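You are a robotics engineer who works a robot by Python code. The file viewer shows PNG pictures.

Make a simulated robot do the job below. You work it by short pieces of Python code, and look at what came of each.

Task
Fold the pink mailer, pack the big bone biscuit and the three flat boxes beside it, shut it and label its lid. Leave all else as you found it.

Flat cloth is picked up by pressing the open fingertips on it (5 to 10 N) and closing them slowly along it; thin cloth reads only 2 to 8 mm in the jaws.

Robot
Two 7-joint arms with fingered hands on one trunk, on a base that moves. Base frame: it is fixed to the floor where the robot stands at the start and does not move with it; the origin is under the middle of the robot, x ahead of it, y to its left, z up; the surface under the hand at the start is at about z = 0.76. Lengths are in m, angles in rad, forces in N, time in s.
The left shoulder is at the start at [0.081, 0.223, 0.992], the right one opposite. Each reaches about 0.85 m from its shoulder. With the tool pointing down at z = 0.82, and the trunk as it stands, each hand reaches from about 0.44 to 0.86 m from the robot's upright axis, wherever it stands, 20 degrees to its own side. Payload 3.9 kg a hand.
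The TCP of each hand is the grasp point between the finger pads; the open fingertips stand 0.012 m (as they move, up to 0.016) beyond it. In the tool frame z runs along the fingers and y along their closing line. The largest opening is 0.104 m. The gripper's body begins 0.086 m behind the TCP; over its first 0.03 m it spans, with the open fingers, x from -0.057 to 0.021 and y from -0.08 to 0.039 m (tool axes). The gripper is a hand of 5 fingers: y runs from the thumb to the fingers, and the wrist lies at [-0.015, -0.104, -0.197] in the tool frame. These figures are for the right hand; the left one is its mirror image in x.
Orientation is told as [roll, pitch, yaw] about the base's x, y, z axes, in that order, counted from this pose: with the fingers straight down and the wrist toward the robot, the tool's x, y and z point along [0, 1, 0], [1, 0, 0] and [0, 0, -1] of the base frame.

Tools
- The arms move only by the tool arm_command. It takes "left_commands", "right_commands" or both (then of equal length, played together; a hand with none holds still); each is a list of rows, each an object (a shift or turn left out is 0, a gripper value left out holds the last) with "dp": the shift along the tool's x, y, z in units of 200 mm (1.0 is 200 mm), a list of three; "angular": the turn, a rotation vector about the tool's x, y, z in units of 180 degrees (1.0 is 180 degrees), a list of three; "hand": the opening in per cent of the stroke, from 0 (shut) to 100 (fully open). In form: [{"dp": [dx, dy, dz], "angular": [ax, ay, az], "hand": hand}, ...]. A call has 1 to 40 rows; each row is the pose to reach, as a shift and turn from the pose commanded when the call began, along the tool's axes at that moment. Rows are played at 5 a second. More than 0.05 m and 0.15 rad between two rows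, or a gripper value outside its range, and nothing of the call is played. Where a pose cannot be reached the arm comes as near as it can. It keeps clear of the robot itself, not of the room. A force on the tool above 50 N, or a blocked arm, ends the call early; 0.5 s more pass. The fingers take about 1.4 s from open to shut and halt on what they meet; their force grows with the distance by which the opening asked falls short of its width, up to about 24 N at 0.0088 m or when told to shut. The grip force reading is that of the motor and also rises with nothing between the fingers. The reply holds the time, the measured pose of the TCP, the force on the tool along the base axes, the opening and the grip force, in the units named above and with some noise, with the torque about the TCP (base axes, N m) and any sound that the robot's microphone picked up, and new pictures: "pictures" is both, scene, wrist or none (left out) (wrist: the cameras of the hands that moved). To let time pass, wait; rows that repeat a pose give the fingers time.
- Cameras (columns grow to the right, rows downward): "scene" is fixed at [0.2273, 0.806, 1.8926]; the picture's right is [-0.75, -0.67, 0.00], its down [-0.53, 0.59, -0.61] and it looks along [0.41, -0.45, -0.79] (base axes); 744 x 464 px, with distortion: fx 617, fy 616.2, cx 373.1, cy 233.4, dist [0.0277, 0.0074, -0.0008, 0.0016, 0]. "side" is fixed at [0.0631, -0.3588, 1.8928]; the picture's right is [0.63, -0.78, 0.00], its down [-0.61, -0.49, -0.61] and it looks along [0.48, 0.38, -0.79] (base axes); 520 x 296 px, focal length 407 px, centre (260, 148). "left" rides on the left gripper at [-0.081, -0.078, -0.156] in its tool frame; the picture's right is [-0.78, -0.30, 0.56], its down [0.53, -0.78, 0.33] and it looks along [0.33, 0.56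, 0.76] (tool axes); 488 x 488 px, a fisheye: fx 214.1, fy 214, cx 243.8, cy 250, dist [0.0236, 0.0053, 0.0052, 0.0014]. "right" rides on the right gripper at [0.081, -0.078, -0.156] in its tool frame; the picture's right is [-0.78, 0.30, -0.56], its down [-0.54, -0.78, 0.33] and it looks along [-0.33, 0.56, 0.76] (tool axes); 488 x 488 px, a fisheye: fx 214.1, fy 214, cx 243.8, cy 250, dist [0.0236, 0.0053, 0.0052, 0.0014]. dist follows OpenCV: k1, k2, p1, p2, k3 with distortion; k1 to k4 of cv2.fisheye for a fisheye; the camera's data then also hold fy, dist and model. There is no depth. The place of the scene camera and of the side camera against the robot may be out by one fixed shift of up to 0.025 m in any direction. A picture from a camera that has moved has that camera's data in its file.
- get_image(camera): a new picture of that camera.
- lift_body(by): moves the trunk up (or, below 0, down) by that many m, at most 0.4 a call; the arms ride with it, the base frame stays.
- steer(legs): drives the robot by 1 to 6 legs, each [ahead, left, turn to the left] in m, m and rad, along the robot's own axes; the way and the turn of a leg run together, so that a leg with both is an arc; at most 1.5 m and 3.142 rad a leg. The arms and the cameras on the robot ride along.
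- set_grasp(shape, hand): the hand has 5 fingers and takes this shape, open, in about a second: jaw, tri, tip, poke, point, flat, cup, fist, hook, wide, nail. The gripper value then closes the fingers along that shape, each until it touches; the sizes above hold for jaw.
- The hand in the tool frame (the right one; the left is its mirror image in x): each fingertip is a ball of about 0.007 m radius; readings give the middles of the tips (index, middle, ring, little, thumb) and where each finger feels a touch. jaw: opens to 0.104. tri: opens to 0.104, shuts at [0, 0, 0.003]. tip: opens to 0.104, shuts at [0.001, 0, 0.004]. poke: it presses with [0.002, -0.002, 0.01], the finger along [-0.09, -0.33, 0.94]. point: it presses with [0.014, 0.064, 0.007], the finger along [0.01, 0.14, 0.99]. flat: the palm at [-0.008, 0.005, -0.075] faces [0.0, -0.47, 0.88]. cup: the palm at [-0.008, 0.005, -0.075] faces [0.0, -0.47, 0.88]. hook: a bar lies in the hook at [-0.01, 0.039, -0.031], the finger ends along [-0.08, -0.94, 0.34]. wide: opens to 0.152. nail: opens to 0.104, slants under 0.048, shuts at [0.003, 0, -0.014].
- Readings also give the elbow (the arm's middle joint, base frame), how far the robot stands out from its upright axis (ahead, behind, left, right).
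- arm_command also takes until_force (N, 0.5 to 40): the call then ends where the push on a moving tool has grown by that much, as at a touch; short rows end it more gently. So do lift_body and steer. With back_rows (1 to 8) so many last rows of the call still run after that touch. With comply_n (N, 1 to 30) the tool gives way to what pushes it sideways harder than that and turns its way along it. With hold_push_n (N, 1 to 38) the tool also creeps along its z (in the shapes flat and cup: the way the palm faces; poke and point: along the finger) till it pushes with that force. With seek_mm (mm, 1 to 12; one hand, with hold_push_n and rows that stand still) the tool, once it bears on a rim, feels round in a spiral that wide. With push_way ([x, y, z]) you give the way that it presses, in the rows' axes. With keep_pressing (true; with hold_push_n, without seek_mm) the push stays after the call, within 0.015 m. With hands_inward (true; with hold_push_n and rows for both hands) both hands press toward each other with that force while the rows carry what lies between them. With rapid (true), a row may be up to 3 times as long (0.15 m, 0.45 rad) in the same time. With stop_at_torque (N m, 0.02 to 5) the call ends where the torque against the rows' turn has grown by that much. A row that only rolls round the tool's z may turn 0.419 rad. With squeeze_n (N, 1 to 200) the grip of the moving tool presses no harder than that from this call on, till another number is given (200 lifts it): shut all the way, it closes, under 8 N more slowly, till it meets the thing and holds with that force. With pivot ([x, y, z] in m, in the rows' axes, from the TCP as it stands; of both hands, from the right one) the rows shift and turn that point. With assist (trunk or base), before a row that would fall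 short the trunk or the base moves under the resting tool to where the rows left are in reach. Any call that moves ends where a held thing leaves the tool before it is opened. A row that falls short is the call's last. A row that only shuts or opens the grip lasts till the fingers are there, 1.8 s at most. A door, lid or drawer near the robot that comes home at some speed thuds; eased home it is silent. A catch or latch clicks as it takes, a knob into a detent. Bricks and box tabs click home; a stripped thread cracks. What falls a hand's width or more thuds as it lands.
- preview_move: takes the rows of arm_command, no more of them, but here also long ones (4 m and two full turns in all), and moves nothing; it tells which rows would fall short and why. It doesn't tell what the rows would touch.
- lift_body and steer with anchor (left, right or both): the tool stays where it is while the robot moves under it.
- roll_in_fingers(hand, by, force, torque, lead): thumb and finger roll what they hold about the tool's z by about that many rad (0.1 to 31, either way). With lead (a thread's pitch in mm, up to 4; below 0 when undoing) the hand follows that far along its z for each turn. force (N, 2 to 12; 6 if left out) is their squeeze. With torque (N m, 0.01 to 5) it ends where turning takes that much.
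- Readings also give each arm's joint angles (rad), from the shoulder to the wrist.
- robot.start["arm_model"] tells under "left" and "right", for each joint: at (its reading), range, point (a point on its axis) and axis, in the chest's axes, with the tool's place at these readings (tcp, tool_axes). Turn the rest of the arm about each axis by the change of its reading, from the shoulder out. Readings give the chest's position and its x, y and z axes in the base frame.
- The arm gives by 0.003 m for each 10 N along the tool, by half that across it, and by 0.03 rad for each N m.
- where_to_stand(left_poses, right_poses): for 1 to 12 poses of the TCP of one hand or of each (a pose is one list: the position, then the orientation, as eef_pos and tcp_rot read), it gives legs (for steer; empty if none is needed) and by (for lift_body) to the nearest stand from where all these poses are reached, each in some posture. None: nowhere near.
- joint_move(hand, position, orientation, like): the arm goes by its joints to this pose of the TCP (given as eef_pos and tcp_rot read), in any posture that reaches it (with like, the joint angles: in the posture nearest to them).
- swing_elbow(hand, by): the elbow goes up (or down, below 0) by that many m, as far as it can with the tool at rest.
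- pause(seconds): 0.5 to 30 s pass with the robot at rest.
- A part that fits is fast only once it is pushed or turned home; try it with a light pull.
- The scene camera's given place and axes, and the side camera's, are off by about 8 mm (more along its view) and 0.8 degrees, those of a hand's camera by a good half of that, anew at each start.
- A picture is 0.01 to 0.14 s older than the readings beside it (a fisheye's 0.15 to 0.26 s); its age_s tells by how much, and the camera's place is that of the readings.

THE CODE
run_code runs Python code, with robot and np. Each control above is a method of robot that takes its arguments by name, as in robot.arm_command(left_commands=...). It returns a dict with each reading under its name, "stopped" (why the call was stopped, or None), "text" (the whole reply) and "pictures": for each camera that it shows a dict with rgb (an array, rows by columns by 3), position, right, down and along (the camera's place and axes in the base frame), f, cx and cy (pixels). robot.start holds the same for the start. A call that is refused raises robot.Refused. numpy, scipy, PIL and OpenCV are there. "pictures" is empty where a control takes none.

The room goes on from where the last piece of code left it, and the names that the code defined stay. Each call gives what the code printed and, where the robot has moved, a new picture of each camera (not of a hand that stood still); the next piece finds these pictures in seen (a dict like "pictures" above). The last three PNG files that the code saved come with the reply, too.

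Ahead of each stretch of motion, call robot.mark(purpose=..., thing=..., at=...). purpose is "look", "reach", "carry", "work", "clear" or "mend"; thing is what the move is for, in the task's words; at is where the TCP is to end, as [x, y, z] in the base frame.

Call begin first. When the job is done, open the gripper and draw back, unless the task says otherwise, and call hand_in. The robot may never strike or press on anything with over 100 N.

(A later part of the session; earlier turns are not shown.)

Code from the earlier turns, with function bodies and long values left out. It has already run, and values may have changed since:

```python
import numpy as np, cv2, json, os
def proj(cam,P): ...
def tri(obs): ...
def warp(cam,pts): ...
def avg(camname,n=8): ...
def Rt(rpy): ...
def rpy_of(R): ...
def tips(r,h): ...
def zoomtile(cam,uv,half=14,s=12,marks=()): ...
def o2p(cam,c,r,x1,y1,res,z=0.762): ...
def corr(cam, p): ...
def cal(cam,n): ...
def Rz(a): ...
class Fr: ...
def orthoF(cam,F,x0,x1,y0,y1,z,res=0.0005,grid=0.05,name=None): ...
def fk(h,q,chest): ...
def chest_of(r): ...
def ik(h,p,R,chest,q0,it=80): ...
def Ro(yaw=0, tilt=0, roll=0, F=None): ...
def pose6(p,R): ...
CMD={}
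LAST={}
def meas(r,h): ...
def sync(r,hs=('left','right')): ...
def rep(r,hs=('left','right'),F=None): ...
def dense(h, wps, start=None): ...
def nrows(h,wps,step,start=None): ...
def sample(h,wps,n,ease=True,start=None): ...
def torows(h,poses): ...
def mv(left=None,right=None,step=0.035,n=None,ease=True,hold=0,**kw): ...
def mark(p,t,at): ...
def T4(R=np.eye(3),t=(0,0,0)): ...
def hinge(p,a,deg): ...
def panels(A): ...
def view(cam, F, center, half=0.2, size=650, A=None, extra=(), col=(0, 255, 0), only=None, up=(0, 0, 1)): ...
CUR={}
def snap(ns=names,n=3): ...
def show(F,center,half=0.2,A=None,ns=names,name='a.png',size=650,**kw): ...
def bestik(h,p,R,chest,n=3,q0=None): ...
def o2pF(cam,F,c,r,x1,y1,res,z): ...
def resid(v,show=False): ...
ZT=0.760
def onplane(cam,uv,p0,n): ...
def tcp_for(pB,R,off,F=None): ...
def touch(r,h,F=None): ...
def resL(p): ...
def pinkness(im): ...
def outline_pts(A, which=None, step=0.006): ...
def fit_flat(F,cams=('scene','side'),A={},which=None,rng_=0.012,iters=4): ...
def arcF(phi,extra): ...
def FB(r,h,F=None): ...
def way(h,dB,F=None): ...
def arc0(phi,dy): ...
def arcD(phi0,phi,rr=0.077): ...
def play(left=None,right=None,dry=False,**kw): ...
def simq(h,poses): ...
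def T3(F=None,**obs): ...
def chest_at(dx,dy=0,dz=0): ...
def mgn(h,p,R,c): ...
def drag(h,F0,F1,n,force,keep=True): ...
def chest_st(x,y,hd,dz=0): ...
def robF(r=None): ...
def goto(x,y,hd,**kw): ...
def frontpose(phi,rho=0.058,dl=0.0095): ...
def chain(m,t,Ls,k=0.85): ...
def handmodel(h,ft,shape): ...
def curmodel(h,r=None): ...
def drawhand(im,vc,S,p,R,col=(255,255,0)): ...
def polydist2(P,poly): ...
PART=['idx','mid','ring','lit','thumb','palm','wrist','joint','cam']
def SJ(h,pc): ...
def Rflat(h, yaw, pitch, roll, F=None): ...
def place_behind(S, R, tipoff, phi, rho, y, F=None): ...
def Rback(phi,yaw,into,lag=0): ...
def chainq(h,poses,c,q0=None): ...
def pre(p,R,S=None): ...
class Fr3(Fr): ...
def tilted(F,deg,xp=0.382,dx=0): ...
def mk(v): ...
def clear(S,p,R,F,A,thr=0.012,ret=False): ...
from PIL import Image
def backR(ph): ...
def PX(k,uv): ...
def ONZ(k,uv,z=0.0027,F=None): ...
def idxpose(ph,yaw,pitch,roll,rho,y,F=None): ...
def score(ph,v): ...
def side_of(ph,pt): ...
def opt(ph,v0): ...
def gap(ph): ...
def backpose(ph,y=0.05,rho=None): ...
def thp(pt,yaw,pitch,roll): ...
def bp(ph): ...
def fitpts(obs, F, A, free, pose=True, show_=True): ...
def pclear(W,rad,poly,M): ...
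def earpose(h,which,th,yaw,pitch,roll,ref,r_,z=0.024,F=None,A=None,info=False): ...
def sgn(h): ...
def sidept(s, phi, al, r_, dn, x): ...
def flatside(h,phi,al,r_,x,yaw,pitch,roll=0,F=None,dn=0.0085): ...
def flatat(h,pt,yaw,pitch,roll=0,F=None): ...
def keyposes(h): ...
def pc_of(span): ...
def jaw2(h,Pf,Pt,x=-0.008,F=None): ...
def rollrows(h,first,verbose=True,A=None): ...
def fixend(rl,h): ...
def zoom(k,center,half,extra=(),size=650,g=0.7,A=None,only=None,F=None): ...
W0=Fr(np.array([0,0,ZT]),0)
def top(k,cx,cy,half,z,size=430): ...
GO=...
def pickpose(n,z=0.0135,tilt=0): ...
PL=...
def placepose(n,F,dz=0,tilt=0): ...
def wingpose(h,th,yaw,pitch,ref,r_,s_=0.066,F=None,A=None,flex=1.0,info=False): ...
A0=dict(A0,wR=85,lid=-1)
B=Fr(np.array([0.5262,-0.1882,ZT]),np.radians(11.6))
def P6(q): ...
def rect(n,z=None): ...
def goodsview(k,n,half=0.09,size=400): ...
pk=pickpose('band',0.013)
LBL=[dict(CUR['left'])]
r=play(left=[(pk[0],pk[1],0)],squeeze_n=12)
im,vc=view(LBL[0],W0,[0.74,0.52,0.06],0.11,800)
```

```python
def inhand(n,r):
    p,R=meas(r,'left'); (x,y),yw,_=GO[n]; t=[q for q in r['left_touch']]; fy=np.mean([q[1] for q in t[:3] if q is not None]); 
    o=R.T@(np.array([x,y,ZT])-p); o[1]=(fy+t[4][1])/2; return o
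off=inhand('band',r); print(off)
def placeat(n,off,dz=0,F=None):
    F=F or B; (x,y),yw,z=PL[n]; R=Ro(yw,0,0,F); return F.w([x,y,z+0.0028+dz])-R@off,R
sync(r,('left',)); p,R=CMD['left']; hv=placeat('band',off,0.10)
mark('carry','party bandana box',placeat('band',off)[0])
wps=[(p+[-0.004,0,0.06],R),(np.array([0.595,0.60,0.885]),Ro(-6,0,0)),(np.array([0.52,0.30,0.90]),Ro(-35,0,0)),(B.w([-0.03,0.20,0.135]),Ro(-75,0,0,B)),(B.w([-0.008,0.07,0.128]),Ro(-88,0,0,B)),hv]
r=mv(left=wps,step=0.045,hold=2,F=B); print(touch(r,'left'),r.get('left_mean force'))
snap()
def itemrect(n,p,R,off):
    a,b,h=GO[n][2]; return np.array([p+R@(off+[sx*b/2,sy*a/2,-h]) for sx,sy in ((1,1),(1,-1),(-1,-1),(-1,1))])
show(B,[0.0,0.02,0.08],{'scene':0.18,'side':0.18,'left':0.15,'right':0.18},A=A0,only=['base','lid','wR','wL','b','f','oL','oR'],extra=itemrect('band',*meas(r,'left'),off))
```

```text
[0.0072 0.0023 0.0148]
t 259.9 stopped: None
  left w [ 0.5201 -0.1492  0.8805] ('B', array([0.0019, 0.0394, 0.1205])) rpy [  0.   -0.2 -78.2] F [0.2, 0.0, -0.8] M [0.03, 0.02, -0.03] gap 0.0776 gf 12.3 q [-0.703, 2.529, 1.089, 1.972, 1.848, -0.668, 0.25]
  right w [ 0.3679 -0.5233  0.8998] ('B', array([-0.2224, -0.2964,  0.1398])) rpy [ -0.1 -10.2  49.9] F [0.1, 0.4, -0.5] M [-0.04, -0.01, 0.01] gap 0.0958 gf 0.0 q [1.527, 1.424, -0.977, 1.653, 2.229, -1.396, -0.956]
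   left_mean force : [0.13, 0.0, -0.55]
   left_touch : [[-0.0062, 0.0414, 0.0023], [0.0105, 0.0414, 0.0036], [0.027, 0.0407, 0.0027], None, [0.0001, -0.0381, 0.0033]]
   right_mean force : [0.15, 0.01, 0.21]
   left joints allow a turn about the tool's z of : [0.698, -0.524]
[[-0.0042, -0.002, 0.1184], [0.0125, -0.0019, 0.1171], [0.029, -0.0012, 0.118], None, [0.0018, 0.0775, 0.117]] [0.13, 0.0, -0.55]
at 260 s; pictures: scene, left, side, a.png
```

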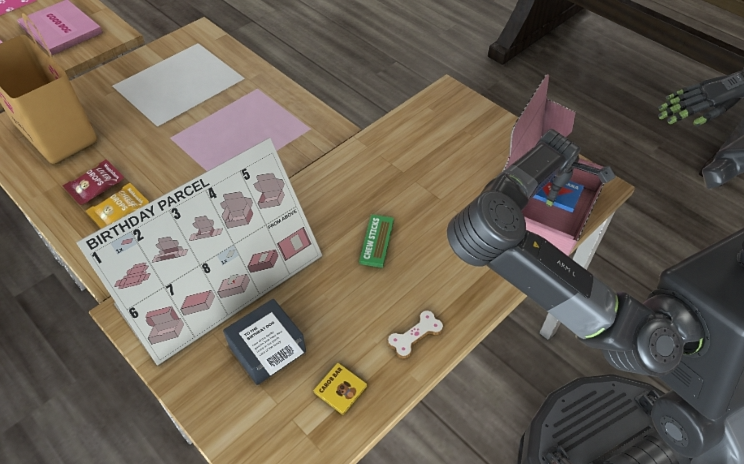

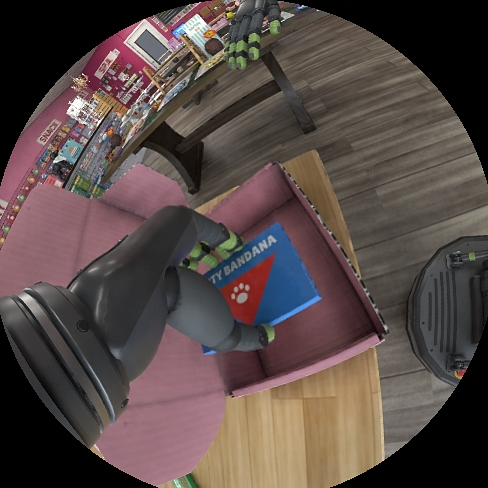

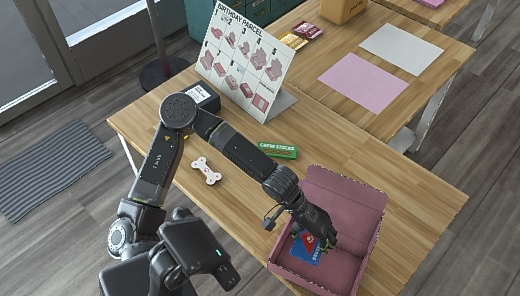

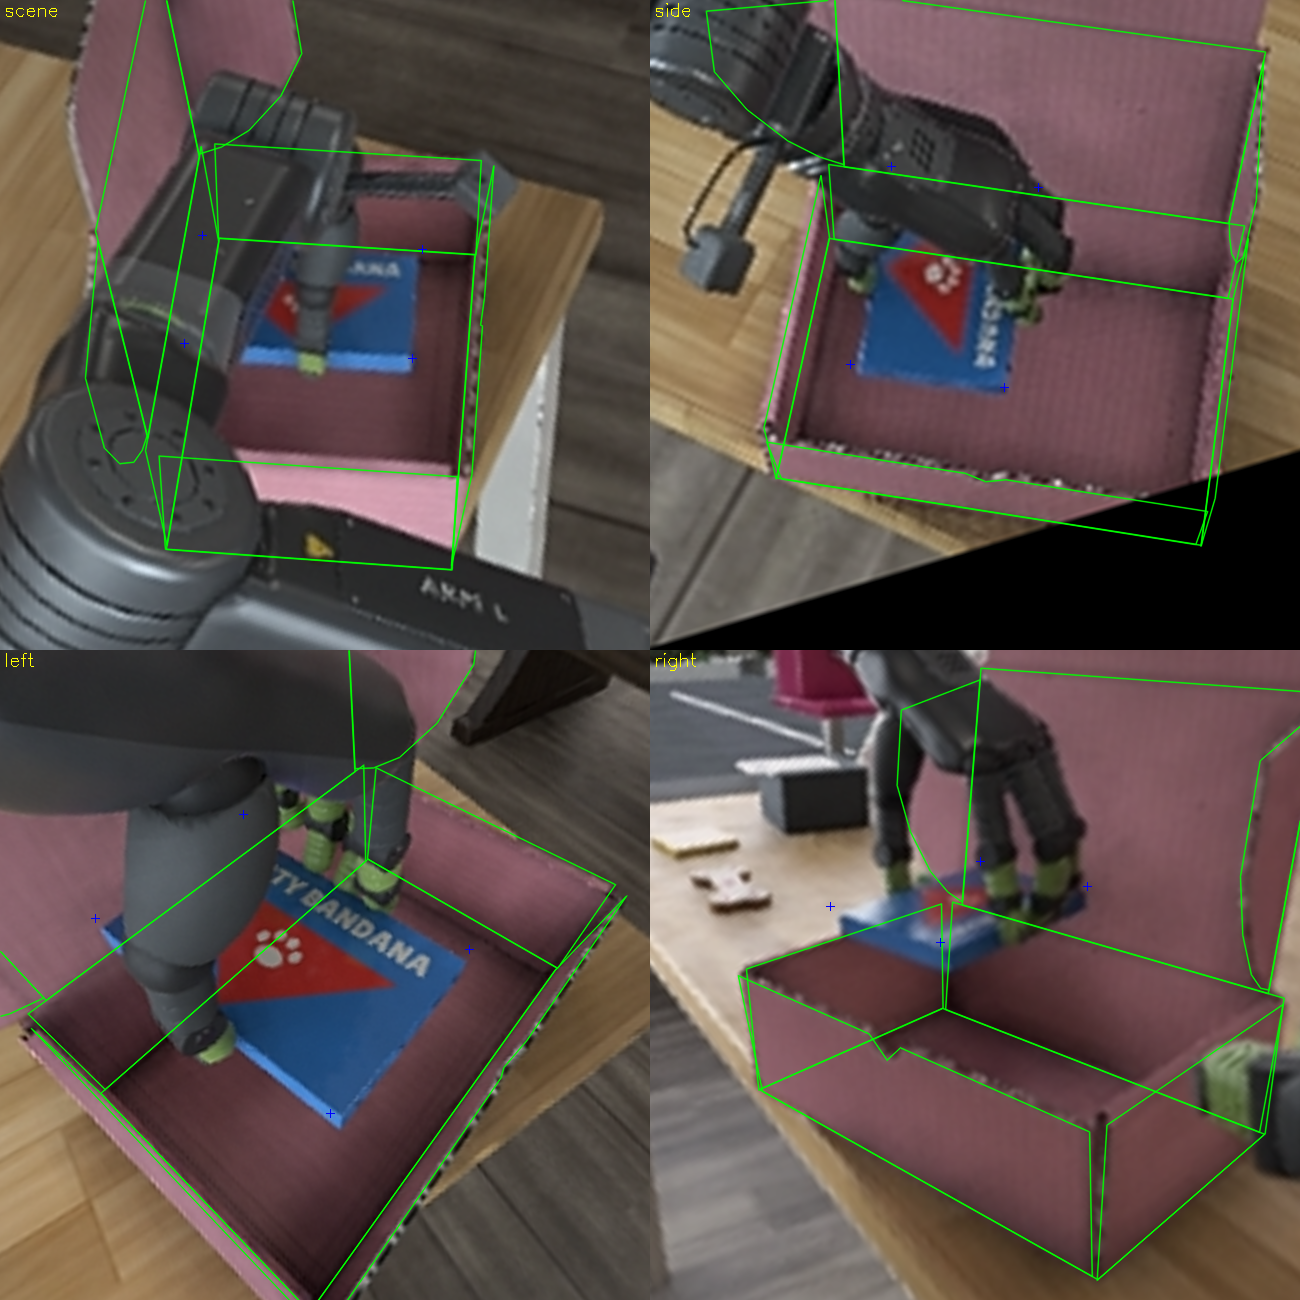

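```python
pl=placeat('band',off,0.002)
print(clear(SJ('left',88),pl[0],pl[1],B,A0,0.02))
r=mv(left=[pl],n=6,F=B,quiet=True); print(r['stopped'],B.l(meas(r,'left')[0]).round(4),FB(r,'left'),r['left_elbow'])
if not r['stopped'] and np.linalg.norm(r['left_contact_force'])<6:
    mark('clear','party bandana box',pl[0]+[0,0,0.1])
    r=play(left=[(*CMD['left'],88)],quiet=True); print(r['left_finger_gap'],touch(r,'left'))
pk=pickpose('carob',0.0135)
wps=[(pl[0]+[0,0,0.095],pl[1],88),(B.w([-0.025,0.12,0.135]),Ro(-82,0,0,B),88),(np.array([0.50,0.18,0.89]),Ro(-40,0,0),92),(pk[0]+[-0.025,-0.04,0.10],Ro(-4,0,0),92),(pk[0]+[-0.003,0,0.045],pk[1],92),(pk[0],pk[1],92)]
rows=sample('left',wps,nrows('left',wps,0.045)); play(left=rows,dry=True)
for a in rows[:9]: print(B.l(a[0]).round(3),clear(SJ('left',88),a[0],a[1],B,A0,0.02))
LC=np.array([(0.8026,0.5508),(0.7909,0.4743),(0.6779,0.4945),(0.6907,0.5703)])
def labclear(S,p,R):
    W=S[:,:3]@R.T+p; d=np.hypot(polydist2(W[:,:2],LC),W[:,2]-0.838)-S[:,3]; return round(d.min(),4),PART[int(S[d.argmin(),4])]
print([labclear(SJ('left',92),a[0],a[1]) for a in rows[-6:]])
```

```text
base:mid+5 feL:thumb+14 beL:thumb+15 oL:thumb+16 iL:thumb+10 table:mid+8
None [-0.003   0.0376  0.0167] [0.28 0.86 0.6 ] [0.5067, 0.2335, 1.0986]
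0.0953 None
PREVIEW 22 rows: every row is in reach
left fingertips at the last pose, as now bent (base frame): [[0.656, 0.475, 0.773], [0.652, 0.492, 0.773], [0.652, 0.508, 0.777], [0.651, 0.523, 0.794], [0.546, 0.476, 0.774]]
[-0.002  0.037  0.049] feL:thumb+16 beL:thumb+17 oL:thumb+17 iL:thumb+11
[-0.001  0.038  0.092] iL:thumb+17
[-0.001  0.039  0.116] 
[-0.015  0.07   0.129] 
[-0.025  0.117  0.135] 
[-0.018  0.153  0.135] 
[-0.008  0.19   0.134] 
[0.003 0.229 0.134] 
[0.015 0.267 0.133] 
[(np.float64(0.099), 'lit'), (np.float64(0.0713), 'lit'), (np.float64(0.0418), 'ring'), (np.float64(0.0166), 'mid'), (np.float64(0.0158), 'mid'), (np.float64(0.025), 'mid')]
at 263 s; pictures: scene, left, side
```

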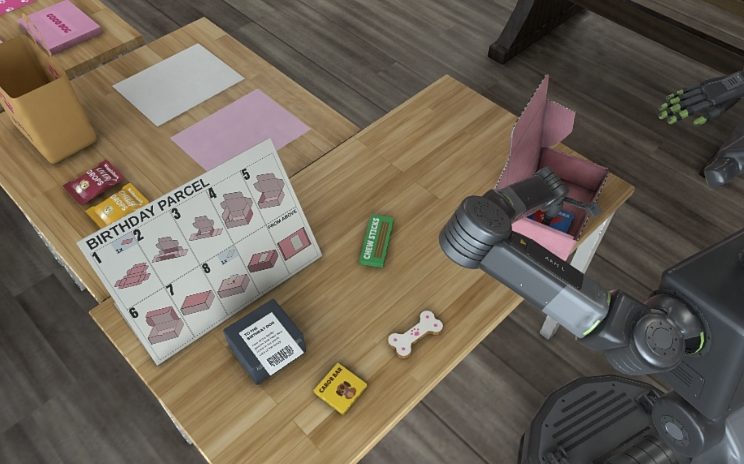

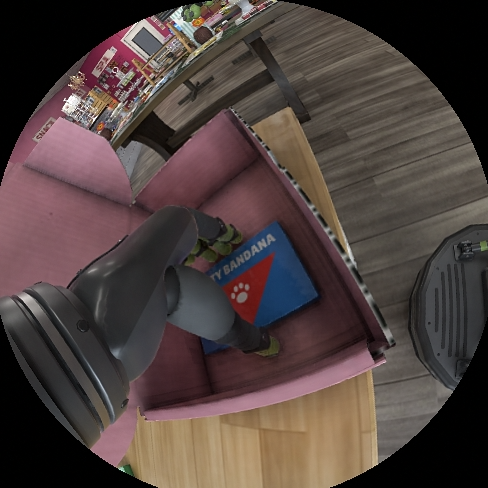

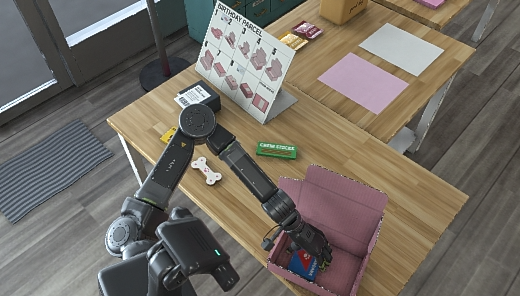

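```python
mark('reach','carob bar box',pk[0])
r=play(left=rows); print(tips(r,'left').round(4),r['left_elbow'])
snap(('left','scene','side'),6); LBL.append(dict(CUR['left']))
Image.fromarray(np.hstack([goodsview(k,'carob',0.1,500) for k in ('left','scene','side')])).save('a.png')
```

```text
t 268.7 stopped: None
  left w [0.5999 0.4787 0.7785]  rpy [0.2 0.  2.5] F [0.4, 0.3, 0.8] M [0.03, -0.05, 0.01] gap 0.0959 gf 0.0 q [-0.353, 0.99, 1.098, 1.756, 1.122, -1.372, 0.014]
  right w [ 0.3681 -0.5221  0.9006]  rpy [ -0.1 -10.1  49.9] F [-0.3, 0.4, -0.9] M [0.01, 0.02, -0.03] gap 0.0958 gf 0.0 q [1.527, 1.421, -0.979, 1.648, 2.229, -1.398, -0.958]
   left joints allow a turn about the tool's z of : [2.793, -3.316]
[[0.6509 0.4756 0.7736]
 [0.6537 0.4918 0.7745]
 [0.6545 0.5084 0.7777]
 [0.6503 0.5242 0.7948]
 [0.5435 0.4763 0.7751]] [0.2177, 0.4636, 0.8541]
at 269 s; pictures: scene, left, side, a.png
```

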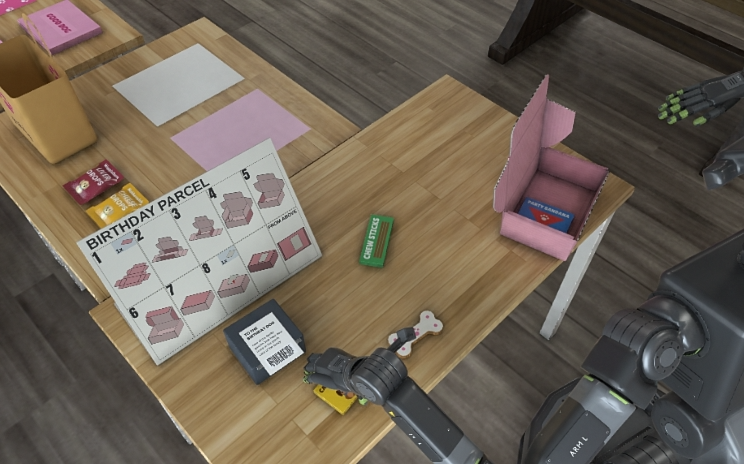

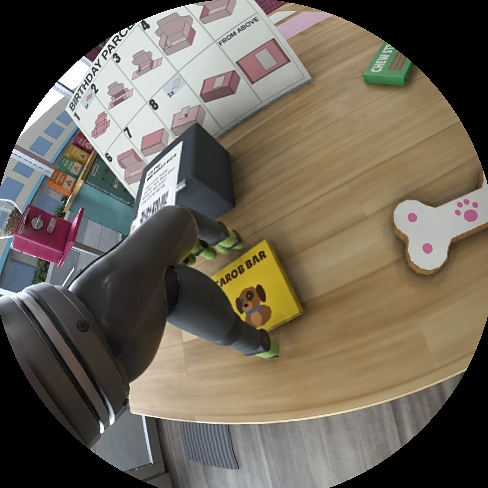

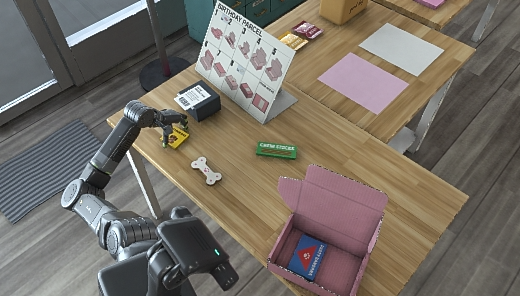

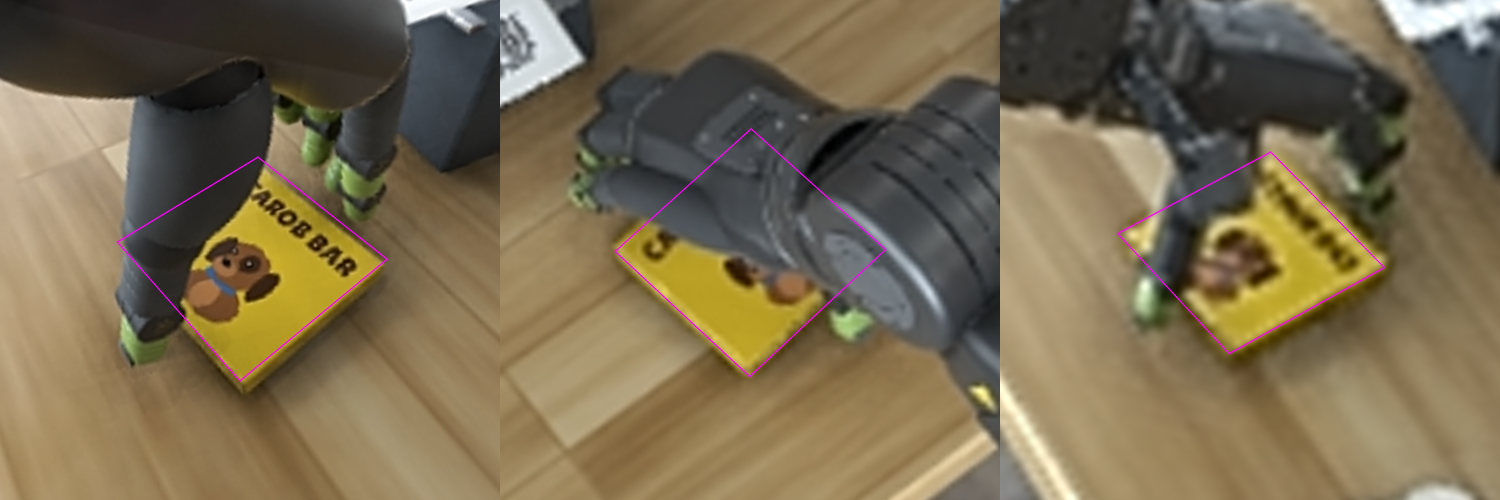

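```python
sync(LAST['r'],('left',)); pk=pickpose('carob',0.013)
r=play(left=[(pk[0],pk[1],92)],quiet=True); print(meas(r,'left')[0])
r=play(left=[(*CMD['left'],0)],squeeze_n=12); print(touch(r,'left',W0))
off=inhand('carob',r); print(off)
sync(r,('left',)); p,R=CMD['left']; hv=placeat('carob',off,0.10)
wps=[(p+[-0.008,-0.003,0.055],R),(np.array([0.55,0.38,0.885]),Ro(0,0,0)),(np.array([0.51,0.10,0.90]),Ro(0,0,0)),(B.w([-0.02,0.08,0.13]),Ro(-6,0,0,B)),hv]
rows=sample('left',wps,nrows('left',wps,0.045))
play(left=rows+[placeat('carob',off,0.002)],dry=True)
for a in rows[-7:]+[placeat('carob',off,0.05),placeat('carob',off,0.002)]: print(B.l(a[0]).round(3),clear(SJ('left',84),a[0],a[1],B,A0,0.03))
```

```text
[0.5974 0.4772 0.7727]
t 271.1 stopped: None
  left w [0.5974 0.4771 0.7728]  rpy [0.2 0.  3. ] F [-0.6, 0.4, 0.2] M [0.04, 0.05, 0.0] gap 0.075 gf 12.0 q [-0.358, 0.972, 1.094, 1.772, 1.108, -1.367, 0.024]
  right w [ 0.368  -0.5221  0.9005]  rpy [ -0.1 -10.1  49.9] F [1.3, 0.7, 0.5] M [0.0, 0.04, 0.0] gap 0.0958 gf 0.1 q [1.525, 1.421, -0.979, 1.648, 2.229, -1.398, -0.958]
   left_mean force : [-0.01, 0.19, 0.07]
   left_touch : [[-0.0059, 0.0407, 0.0018], [0.0107, 0.0388, 0.0038], [0.027, 0.0389, 0.0009], None, [-0.0014, -0.0338, 0.0037]]
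   right_mean force : [-0.03, 0.03, 0.13]
   left joints allow a turn about the tool's z of : [2.793, -3.316]
[[0.6384, 0.4734, 0.011], [0.6356, 0.4899, 0.009], [0.6348, 0.5061, 0.012], None, [0.5637, 0.4739, 0.0091]]
[0.0065 0.0028 0.0128]
PREVIEW 22 rows: left hand would fall short: row 11, 16, 17, 18, 19, 20, 21, 22 (row 11: joint 4 at its end (1 is at the shoulder); short by 0.031 m and 0.0 rad; another posture of the arm reaches the last pose; with assist the robot looks for a place from which the rows are in reach)
left fingertips at the last pose, as now bent (base frame): [[0.586, -0.24, 0.771], [0.581, -0.224, 0.773], [0.578, -0.208, 0.777], [0.573, -0.193, 0.79], [0.5, -0.253, 0.774]]
[-0.001  0.153  0.135] wL:mid+26
[-0.012  0.114  0.132] 
[-0.021  0.076  0.13 ] 
[-0.022  0.036  0.126] 
[-0.015 -0.004  0.122] 
[-0.005 -0.038  0.118] lid:mid+28
[ 0.001 -0.056  0.116] lid:mid+22
[ 0.001 -0.056  0.066] f:thumb+21 b:mid+16 lid:mid+16
[ 0.001 -0.056  0.018] base:mid+3 f:thumb+16 b:mid+11 lid:mid+25 table:mid+6
at 271 s; pictures: scene, left, side
```

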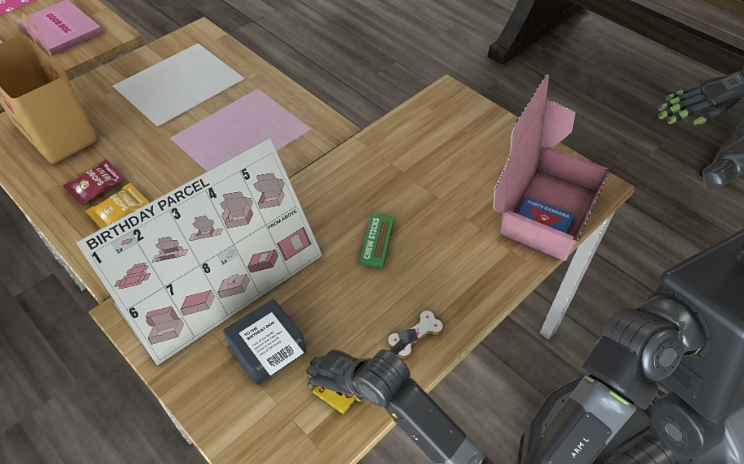

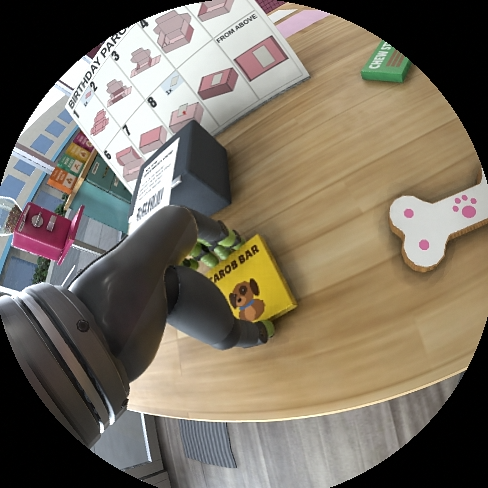

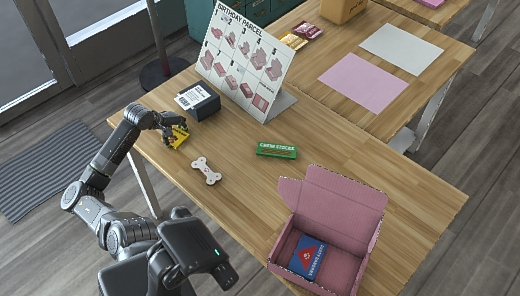

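```python
pl=placeat('carob',off,0.002)
for nm,mid in (('a',[(np.array([0.58,0.38,0.885]),Ro(-5,0,0)),(np.array([0.59,0.17,0.90]),Ro(-15,0,0)),(B.w([-0.01,0.14,0.135]),Ro(-25,0,0,B))]),
               ('b',[(np.array([0.58,0.38,0.885]),Ro(-10,0,0)),(np.array([0.57,0.17,0.90]),Ro(-40,0,0)),(B.w([-0.01,0.14,0.135]),Ro(-45,0,0,B))])):
    wps=[(p+[-0.008,-0.003,0.055],R)]+mid+[hv]
    rows=sample('left',wps,nrows('left',wps,0.045)); print(nm); play(left=rows+[pl],dry=True)
cc=chest_of(LAST['r']); print(bestik('left',*pl,cc)[1].round(2),bestik('left',*hv,cc)[1].round(2),bestik('left',p,R,cc)[1].round(2))
print(bestik('left',*hv,cc,1,LAST['r']['left_joint angles'])[1].round(2))
```

```text
a
PREVIEW 22 rows: left hand would fall short: row 17, 18, 19, 20, 21, 22 (row 17: joint 2 at its end (1 is at the shoulder); short by 0.033 m and 0.07 rad; another posture of the arm reaches the last pose; with assist the robot looks for a place from which the rows are in reach)
left fingertips at the last pose, as now bent (base frame): [[0.586, -0.24, 0.771], [0.581, -0.224, 0.773], [0.578, -0.208, 0.777], [0.573, -0.193, 0.79], [0.5, -0.253, 0.774]]
b
PREVIEW 23 rows: left hand would fall short: row 18, 19, 20, 21, 22, 23 (row 18: joint 2 at its end (1 is at the shoulder); short by 0.036 m and 0.122 rad; another posture of the arm reaches the last pose; with assist the robot looks for a place from which the rows are in reach)
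left fingertips at the last pose, as now bent (base frame): [[0.586, -0.24, 0.771], [0.581, -0.224, 0.773], [0.578, -0.208, 0.777], [0.573, -0.193, 0.79], [0.5, -0.253, 0.774]]
[ 2.02 -0.01 -1.86  1.56  1.23 -1.62  2.13] [ 2.27 -0.01 -1.85  1.53  1.46 -1.61  2.02] [ 1.13  2.04 -1.3   1.76  1.67 -0.54  0.2 ]
[-1.01  2.57  1.46  1.76  1.34 -1.8   2.17]
at 271 s; pictures: scene, side
```

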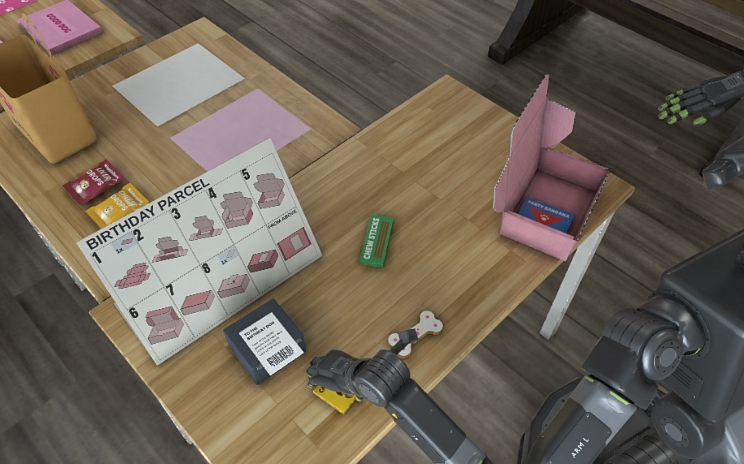

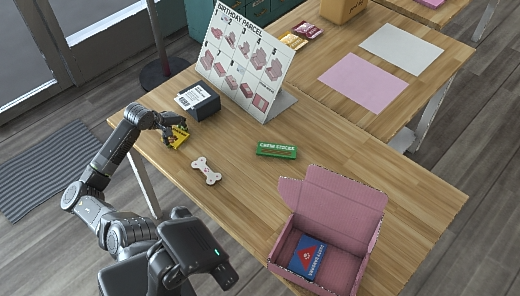

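```python
q0=np.array(LAST['r']['left_joint angles'])
lift=(p+[-0.02,-0.02,0.10],R); qa=ik('left',*lift,cc,q0,15)[0]; print(qa.round(2))
for tp,yw in (((0.58,0.20,0.90),-15),((0.56,0.15,0.91),-30),((0.60,0.25,0.90),-10)):
    Rt_=Ro(yw,0,0); tp=np.array(tp)
    for seed in ([1.2,0.9,-0.8,2.1,1.3,-1.3,0.8],[1.5,0.8,-1.3,2.1,1.3,-1.0,1.0]):
        qb,ep,er,pts=ik('left',tp,Rt_,cc,seed,12); print(tp,yw,qb.round(2),round(ep,4),pts[3].round(2))
        for u in (0.2,0.4,0.6,0.8):
            pp,RR,pts,_=fk('left',qa+(qb-qa)*u,cc); print('     ',u,pp.round(3),np.degrees(rpy_of(RR)).round(),pts[3].round(2))
```

```text
[-0.4   1.1   1.32  1.85  1.21 -1.6   0.13]
[0.58 0.2  0.9 ] -15 [ 1.2   1.65 -0.59  2.25  1.41 -1.33  0.73] 0.0 [0.31 0.48 1.02]
      0.2 [0.625 0.349 0.886] [-2. -3. -8.] [0.29 0.47 0.89]
      0.4 [0.637 0.264 0.906] [ -1.  -4. -15.] [0.33 0.46 0.92]
      0.6 [0.627 0.213 0.916] [  1.  -4. -20.] [0.34 0.46 0.96]
      0.8 [0.606 0.195 0.914] [  2.  -2. -19.] [0.33 0.47 1.  ]
[0.58 0.2  0.9 ] -15 [ 1.76  1.62 -1.12  2.25  1.4  -1.39  0.72] 0.0 [0.31 0.47 1.  ]
      0.2 [0.63  0.334 0.885] [-3. -3. -9.] [0.3  0.46 0.89]
      0.4 [0.641 0.243 0.909] [ -1.  -4. -18.] [0.34 0.45 0.92]
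      0.6 [0.629 0.198 0.922] [  2.  -4. -22.] [0.36 0.45 0.96]
      0.8 [0.607 0.191 0.919] [  3.  -2. -20.] [0.34 0.46 0.99]
[0.56 0.15 0.91] -30 [ 1.28  1.51 -0.58  2.27  1.5  -1.4   0.58] 0.0 [0.34 0.46 0.99]
      0.2 [0.62  0.347 0.883] [-3. -3. -9.] [0.29 0.47 0.89]
      0.4 [0.629 0.256 0.903] [ -3.  -5. -19.] [0.33 0.46 0.91]
      0.6 [0.615 0.193 0.917] [ -1.  -5. -26.] [0.35 0.45 0.94]
      0.8 [0.59  0.16  0.919] [  0.  -3. -30.] [0.35 0.46 0.97]
[0.56 0.15 0.91] -30 [ 1.8   1.54 -1.11  2.27  1.51 -1.36  0.59] 0.0 [0.34 0.46 1.  ]
      0.2 [0.628 0.329 0.884] [ -4.  -3. -11.] [0.3  0.46 0.88]
      0.4 [0.636 0.228 0.909] [ -2.  -5. -23.] [0.34 0.45 0.91]
      0.6 [0.618 0.17  0.925] [  1.  -5. -30.] [0.37 0.45 0.95]
      0.8 [0.591 0.15  0.924] [  2.  -3. -32.] [0.36 0.45 0.99]
[0.6  0.25 0.9 ] -10 [ 1.13  1.79 -0.61  2.15  1.46 -1.2   0.66] 0.0 [0.28 0.48 1.04]
      0.2 [0.631 0.35  0.889] [-1. -3. -8.] [0.29 0.47 0.9 ]
      0.4 [0.648 0.271 0.909] [  0.  -4. -16.] [0.32 0.47 0.94]
      0.6 [0.642 0.23  0.918] [  2.  -4. -19.] [0.33 0.47 0.98]
      0.8 [0.625 0.228 0.914] [  3.  -2. -17.] [0.32 0.47 1.02]
[0.6  0.25 0.9 ] -10 [ 1.72  1.7  -1.12  2.15  1.4  -1.34  0.64] 0.0 [0.29 0.48 1.01]
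      0.2 [0.634 0.34  0.886] [-2. -3. -9.] [0.3  0.46 0.89]
      0.4 [0.649 0.258 0.911] [  1.  -4. -18.] [0.34 0.46 0.93]
      0.6 [0.642 0.225 0.925] [  4.  -4. -20.] [0.35 0.46 0.97]
      0.8 [0.625 0.231 0.922] [  5.  -2. -17.] [0.33 0.47 1.  ]
at 271 s; pictures: none, as the robot has not moved
```

```python
mark('carry','carob bar box',pl[0])
r=mv(left=[(p+[-0.006,-0.002,0.05],R),lift],n=5,quiet=True); print(r['stopped'],touch(r,'left',W0))
tp=np.array([0.56,0.16,0.905]); Rt_=Ro(-22,0,0); qb=ik('left',tp,Rt_,cc,[1.75,1.0,-1.2,2.2,1.4,-1.3,0.75],10)[0]; print(qb.round(2))
r=robot.joint_move(hand='left',position=[float(x) for x in tp],orientation=[float(x) for x in rpy_of(Rt_)],like=[float(x) for x in qb]); sync(r,('left',)); rep(r)
wps=[(B.w([-0.015,0.14,0.137]),Ro(-20,0,0,B)),hv]
rows=sample('left',wps,nrows('left',wps,0.04)); play(left=rows+[pl],dry=True)
for a in rows: print(B.l(a[0]).round(3),clear(SJ('left',84),a[0],a[1],B,A0,0.03))
```

```text
None [[0.6163, 0.4551, 0.1095], [0.6142, 0.4711, 0.1073], [0.6122, 0.4874, 0.1104], None, [0.539, 0.4553, 0.1077]]
[ 1.8   1.55 -1.12  2.31  1.43 -1.41  0.73]
t 277.9 stopped: None
  left w [0.5602 0.1614 0.9049]  rpy [  0.1  -0.1 -22.3] F [0.0, -0.4, -0.5] M [0.02, 0.0, 0.0] gap 0.0762 gf 12.3 q [1.339, 1.553, -0.658, 2.316, 1.435, -1.408, 0.728]
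  right w [ 0.367  -0.5217  0.9002]  rpy [ -0.1 -10.1  49.9] F [0.4, 0.2, 0.2] M [0.0, 0.0, 0.02] gap 0.0958 gf 0.2 q [1.485, 1.417, -0.941, 1.648, 2.22, -1.4, -0.958]
   left_touch : [[-0.0059, 0.0407, 0.0011], [0.0108, 0.0392, 0.0039], [0.0272, 0.0402, 0.0027], None, [0.0, -0.0351, 0.0034]]
PREVIEW 14 rows: every row is in reach
left fingertips at the last pose, as now bent (base frame): [[0.588, -0.241, 0.772], [0.581, -0.225, 0.774], [0.578, -0.209, 0.777], [0.575, -0.194, 0.791], [0.501, -0.253, 0.775]]
[0.086 0.319 0.145] 
[0.06  0.29  0.144] 
[0.037 0.26  0.143] 
[0.018 0.229 0.142] wL:mid+28
[0.003 0.198 0.14 ] wL:mid+24
[-0.009  0.166  0.138] 
[-0.016  0.133  0.137] 
[-0.021  0.099  0.134] 
[-0.022  0.064  0.131] 
[-0.019  0.028  0.127] 
[-0.013 -0.008  0.122] 
[-0.004 -0.04   0.118] lid:mid+27
[ 0.001 -0.056  0.116] lid:mid+22
at 278 s; pictures: scene, left, side
```

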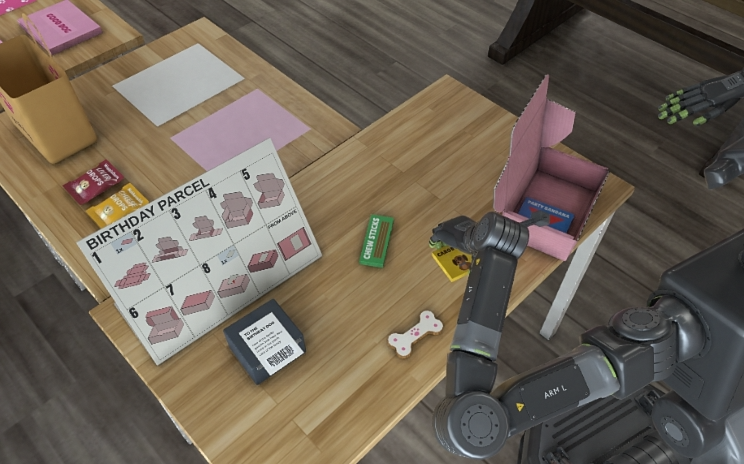

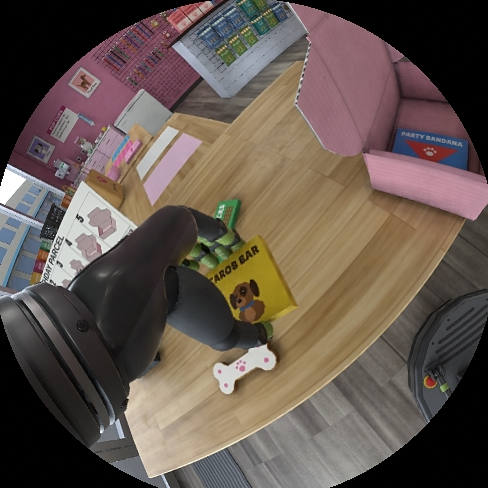

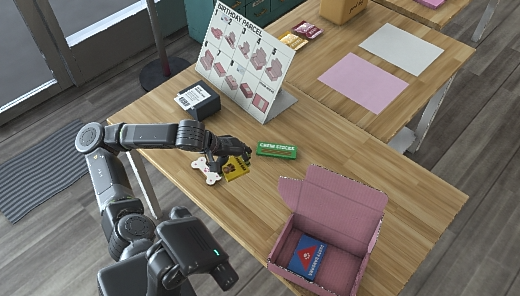

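```python
r=play(left=rows,F=B); snap()
bandB=B.w(np.array([[0.006+sx*0.0605,0.036+sy*0.041,0.016] for sx,sy in ((1,1),(1,-1),(-1,-1),(-1,1))]))
show(B,[0.0,-0.02,0.05],{'scene':0.16,'side':0.16,'left':0.13,'right':0.16},A=A0,only=['base','wR','b','f','oL','oR'],extra=list(itemrect('carob',*meas(r,'left'),off))+list(bandB))
```

```text
t 281.1 stopped: None
  left w [ 0.5409 -0.2462  0.8764] ('B', array([ 0.0027, -0.0598,  0.1164])) rpy [ 0.1  0.1 11.9] F [0.1, 0.4, -0.4] M [-0.02, 0.0, -0.01] gap 0.0762 gf 12.3 q [2.189, 0.012, -1.723, 1.531, 1.363, -1.728, 2.007]
  right w [ 0.3673 -0.5225  0.8982] ('B', array([-0.2229, -0.2955,  0.1382])) rpy [ -0.1 -10.2  49.9] F [0.4, -0.4, 0.5] M [0.01, -0.02, -0.01] gap 0.0958 gf 0.0 q [1.559, 1.428, -1.0, 1.658, 2.232, -1.398, -0.949]
   left_touch : [[-0.0073, 0.04, 0.0008], [0.0095, 0.0399, 0.0038], [0.0272, 0.0386, 0.0018], None, [0.0001, -0.0343, 0.0028]]
   left joints allow a turn about the tool's z of : [3.316, -1.047]
at 281 s; pictures: scene, left, side, a.png
```

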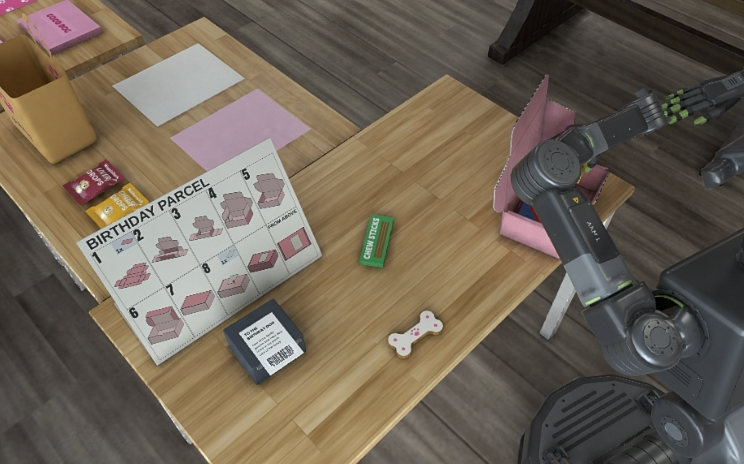

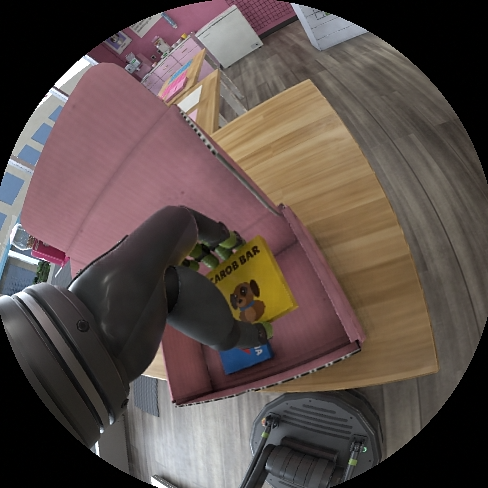

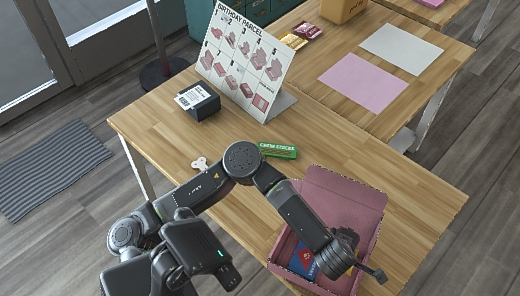

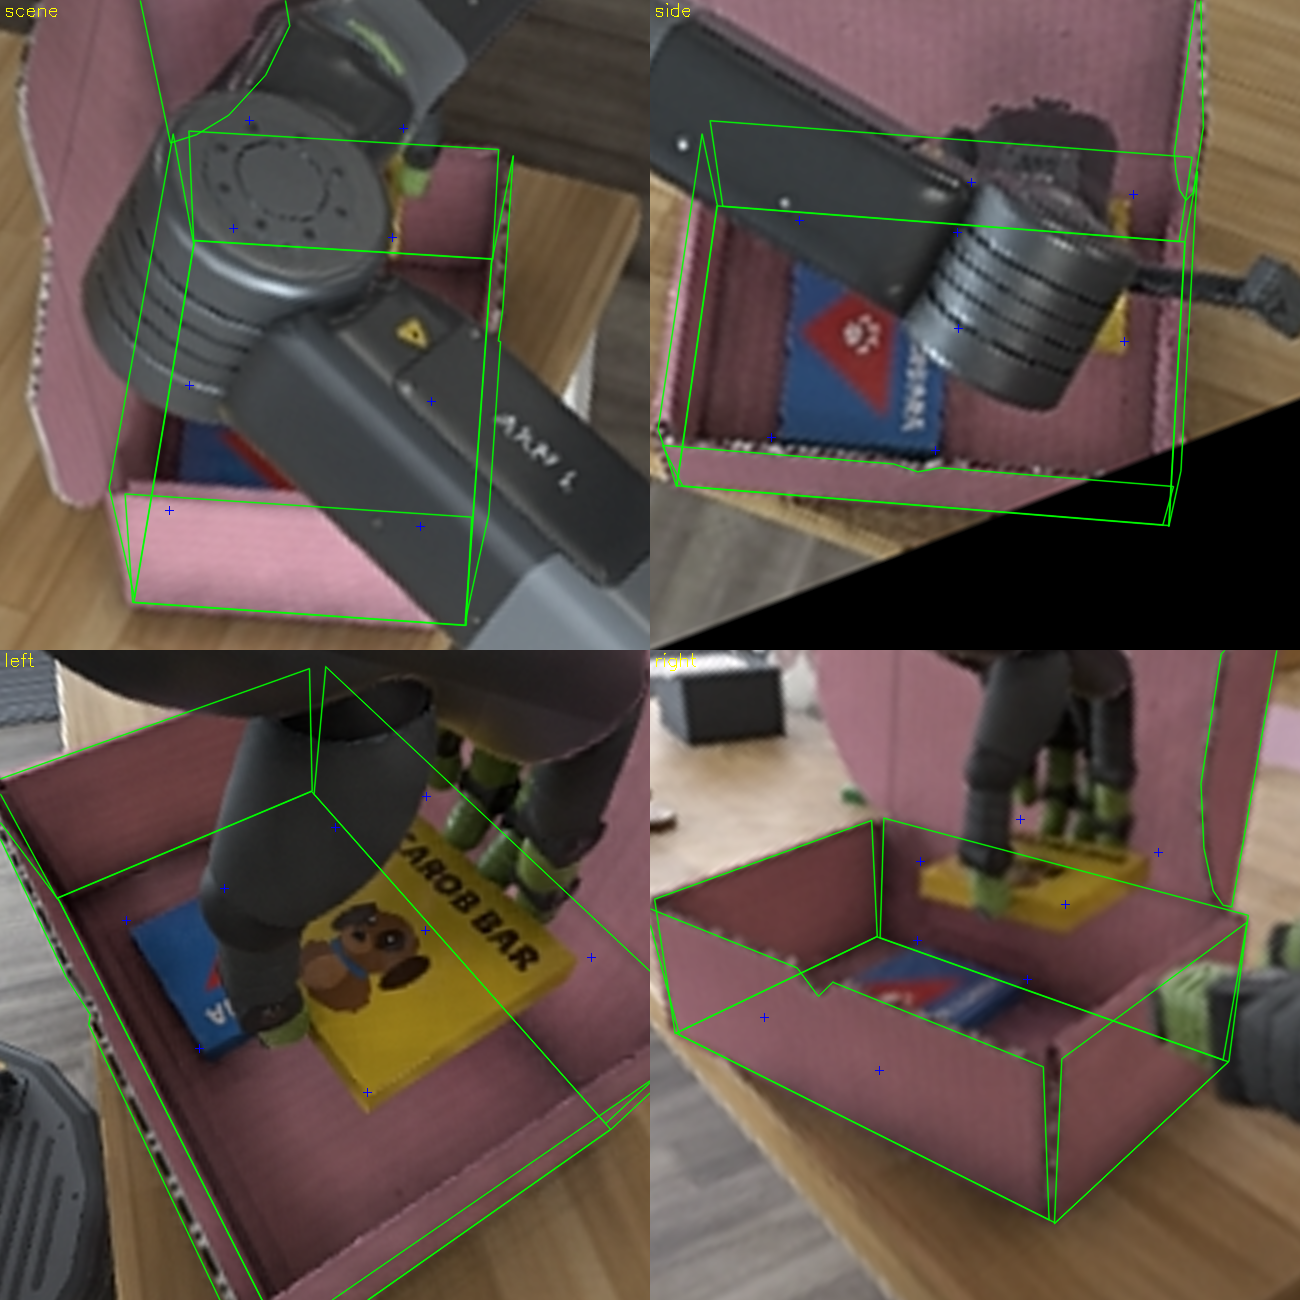

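```python
def armclear(h,q,c,F,A,rad=(0.06,0.045)):
    _,_,pts,_=fk(h,q,c); S=[(*pts[3],rad[0],7)]+[(*(pts[3]+(pts[5]-pts[3])*u),rad[1],6) for u in np.linspace(0,1,14)]+[(*(pts[1]+(pts[3]-pts[1])*u),0.05,5) for u in np.linspace(0.3,1,8)]
    o=clear(np.array(S),np.zeros(3),np.eye(3),F,A,ret=True); k=min(o,key=lambda k:o[k][0]); return '%s %.3f elbow %s'%(k,o[k][0],pts[3].round(2))
sync(LAST['r'],('left',)); p,R=CMD['left']; cc=chest_of(LAST['r']); q=np.array(LAST['r']['left_joint angles'])
pl=(B.w([0.001,-0.0595,0.0178]),Ro(0,0,0,B))
print(armclear('left',q,cc,B,A0), '|', armclear('left',ik('left',*pl,cc,q,8)[0],cc,B,A0))
r=mv(left=[pl],n=6,F=B,quiet=True); print(r['stopped'],B.l(meas(r,'left')[0]).round(4),FB(r,'left'),r['left_elbow'])
if not r['stopped'] and np.linalg.norm(r['left_contact_force'])<6:
    mark('clear','carob bar box',pl[0]+[0,0,0.1])
    r=play(left=[(*CMD['left'],82)],quiet=True); print(r['left_finger_gap'],touch(r,'left'))
sync(r,('left',))
pk=pickpose('chew',0.014)
wps=[(pl[0]+[0,0,0.10],pl[1],82),(B.w([-0.02,0.04,0.135]),Ro(-4,0,0,B),82),(B.w([-0.005,0.20,0.14]),Ro(-8,0,0,B),72),(B.w([0.10,0.35,0.14]),Ro(0,0,0,B),72),(pk[0]+[-0.03,0.01,0.10],Ro(26,0,0),72),(pk[0]+[-0.002,0,0.04],pk[1],72),(pk[0],pk[1],72)]
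rows=sample('left',wps,nrows('left',wps,0.045)); play(left=rows,dry=True)
q=np.array(r['left_joint angles'])
for a in rows:
    q=ik('left',a[0],a[1],cc,q,8)[0]; print(B.l(a[0]).round(3),clear(SJ('left',82),a[0],a[1],B,A0,0.03),'|',armclear('left',q,cc,B,A0),q[:3].round(2))
```

```text
t 0.107 elbow [0.49 0.04 1.11] | wL 0.072 elbow [0.5  0.03 1.06]
None [ 0.0011 -0.0586  0.0192] [-0.8   0.06 -1.3 ] [0.4969, 0.0364, 1.0539]
0.0821 None
PREVIEW 22 rows: left hand would fall short: row 11, 12 (row 11: joint 4 at its end (1 is at the shoulder); short by 0.043 m and 0.035 rad; another posture of the arm reaches the last pose; with assist the robot looks for a place from which the rows are in reach)
left fingertips at the last pose, as now bent (base frame): [[0.828, 0.174, 0.766], [0.821, 0.188, 0.768], [0.813, 0.203, 0.771], [0.805, 0.216, 0.786], [0.746, 0.132, 0.769]]
[ 0.001 -0.059  0.053] f:thumb+21 b:mid+16 lid:mid+18 | wL 0.084 elbow [0.5  0.04 1.07] [ 2.07  0.01 -1.79]
[ 0.001 -0.059  0.098] b:mid+30 lid:mid+21 | t 0.099 elbow [0.49 0.04 1.09] [ 2.14  0.01 -1.73]
[ 0.001 -0.058  0.12 ] lid:mid+24 | t 0.105 elbow [0.49 0.05 1.1 ] [ 2.18  0.02 -1.71]
[-0.009 -0.025  0.129]  | t 0.115 elbow [0.5  0.07 1.11] [ 2.21  0.11 -1.68]
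[-0.019  0.026  0.134]  | t 0.132 elbow [0.5  0.12 1.12] [ 2.24  0.24 -1.66]
[-0.019  0.067  0.136]  | t 0.148 elbow [0.5  0.15 1.12] [ 2.26  0.35 -1.64]
[-0.017  0.109  0.138]  | t 0.167 elbow [0.5  0.2  1.12] [ 2.27  0.48 -1.63]
[-0.013  0.15   0.139]  | wL 0.182 elbow [0.5  0.24 1.12] [ 2.29  0.61 -1.62]
[-0.007  0.19   0.14 ]  | wL 0.196 elbow [0.48 0.29 1.11] [ 2.31  0.77 -1.61]
[0.005 0.232 0.14 ]  | wL 0.206 elbow [0.46 0.34 1.09] [ 2.33  0.94 -1.6 ]
[0.026 0.278 0.14 ]  | wL 0.205 elbow [0.43 0.39 1.07] [ 2.34  1.15 -1.61]
[0.054 0.319 0.14 ]  | wL 0.211 elbow [0.39 0.43 1.04] [ 2.35  1.34 -1.62]
[0.082 0.346 0.14 ]  | wL 0.213 elbow [0.36 0.45 1.02] [ 2.34  1.45 -1.64]
[0.107 0.349 0.14 ]  | wL 0.201 elbow [0.37 0.45 1.02] [ 2.32  1.44 -1.65]
[0.143 0.34  0.138]  | wL 0.178 elbow [0.38 0.44 1.03] [ 2.28  1.37 -1.68]
[0.188 0.329 0.135]  | wL 0.154 elbow [0.4  0.42 1.04] [ 2.25  1.29 -1.71]
[0.236 0.317 0.129]  | wL 0.139 elbow [0.43 0.4  1.04] [ 2.2   1.19 -1.74]
[0.276 0.306 0.121]  | wL 0.133 elbow [0.45 0.38 1.05] [ 2.16  1.1  -1.75]
[0.302 0.296 0.108]  | wL 0.128 elbow [0.46 0.36 1.04] [ 2.13  1.03 -1.77]
[0.318 0.285 0.068]  | wL 0.110 elbow [0.48 0.34 1.03] [ 2.05  0.97 -1.8 ]
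[0.322 0.284 0.033] table:mid+21 | wL 0.100 elbow [0.48 0.34 1.02] [ 1.98  0.96 -1.82]
[0.322 0.283 0.014] table:mid+3 | wL 0.098 elbow [0.48 0.33 1.01] [ 1.95  0.95 -1.83]
at 285 s; pictures: scene, left, side
```

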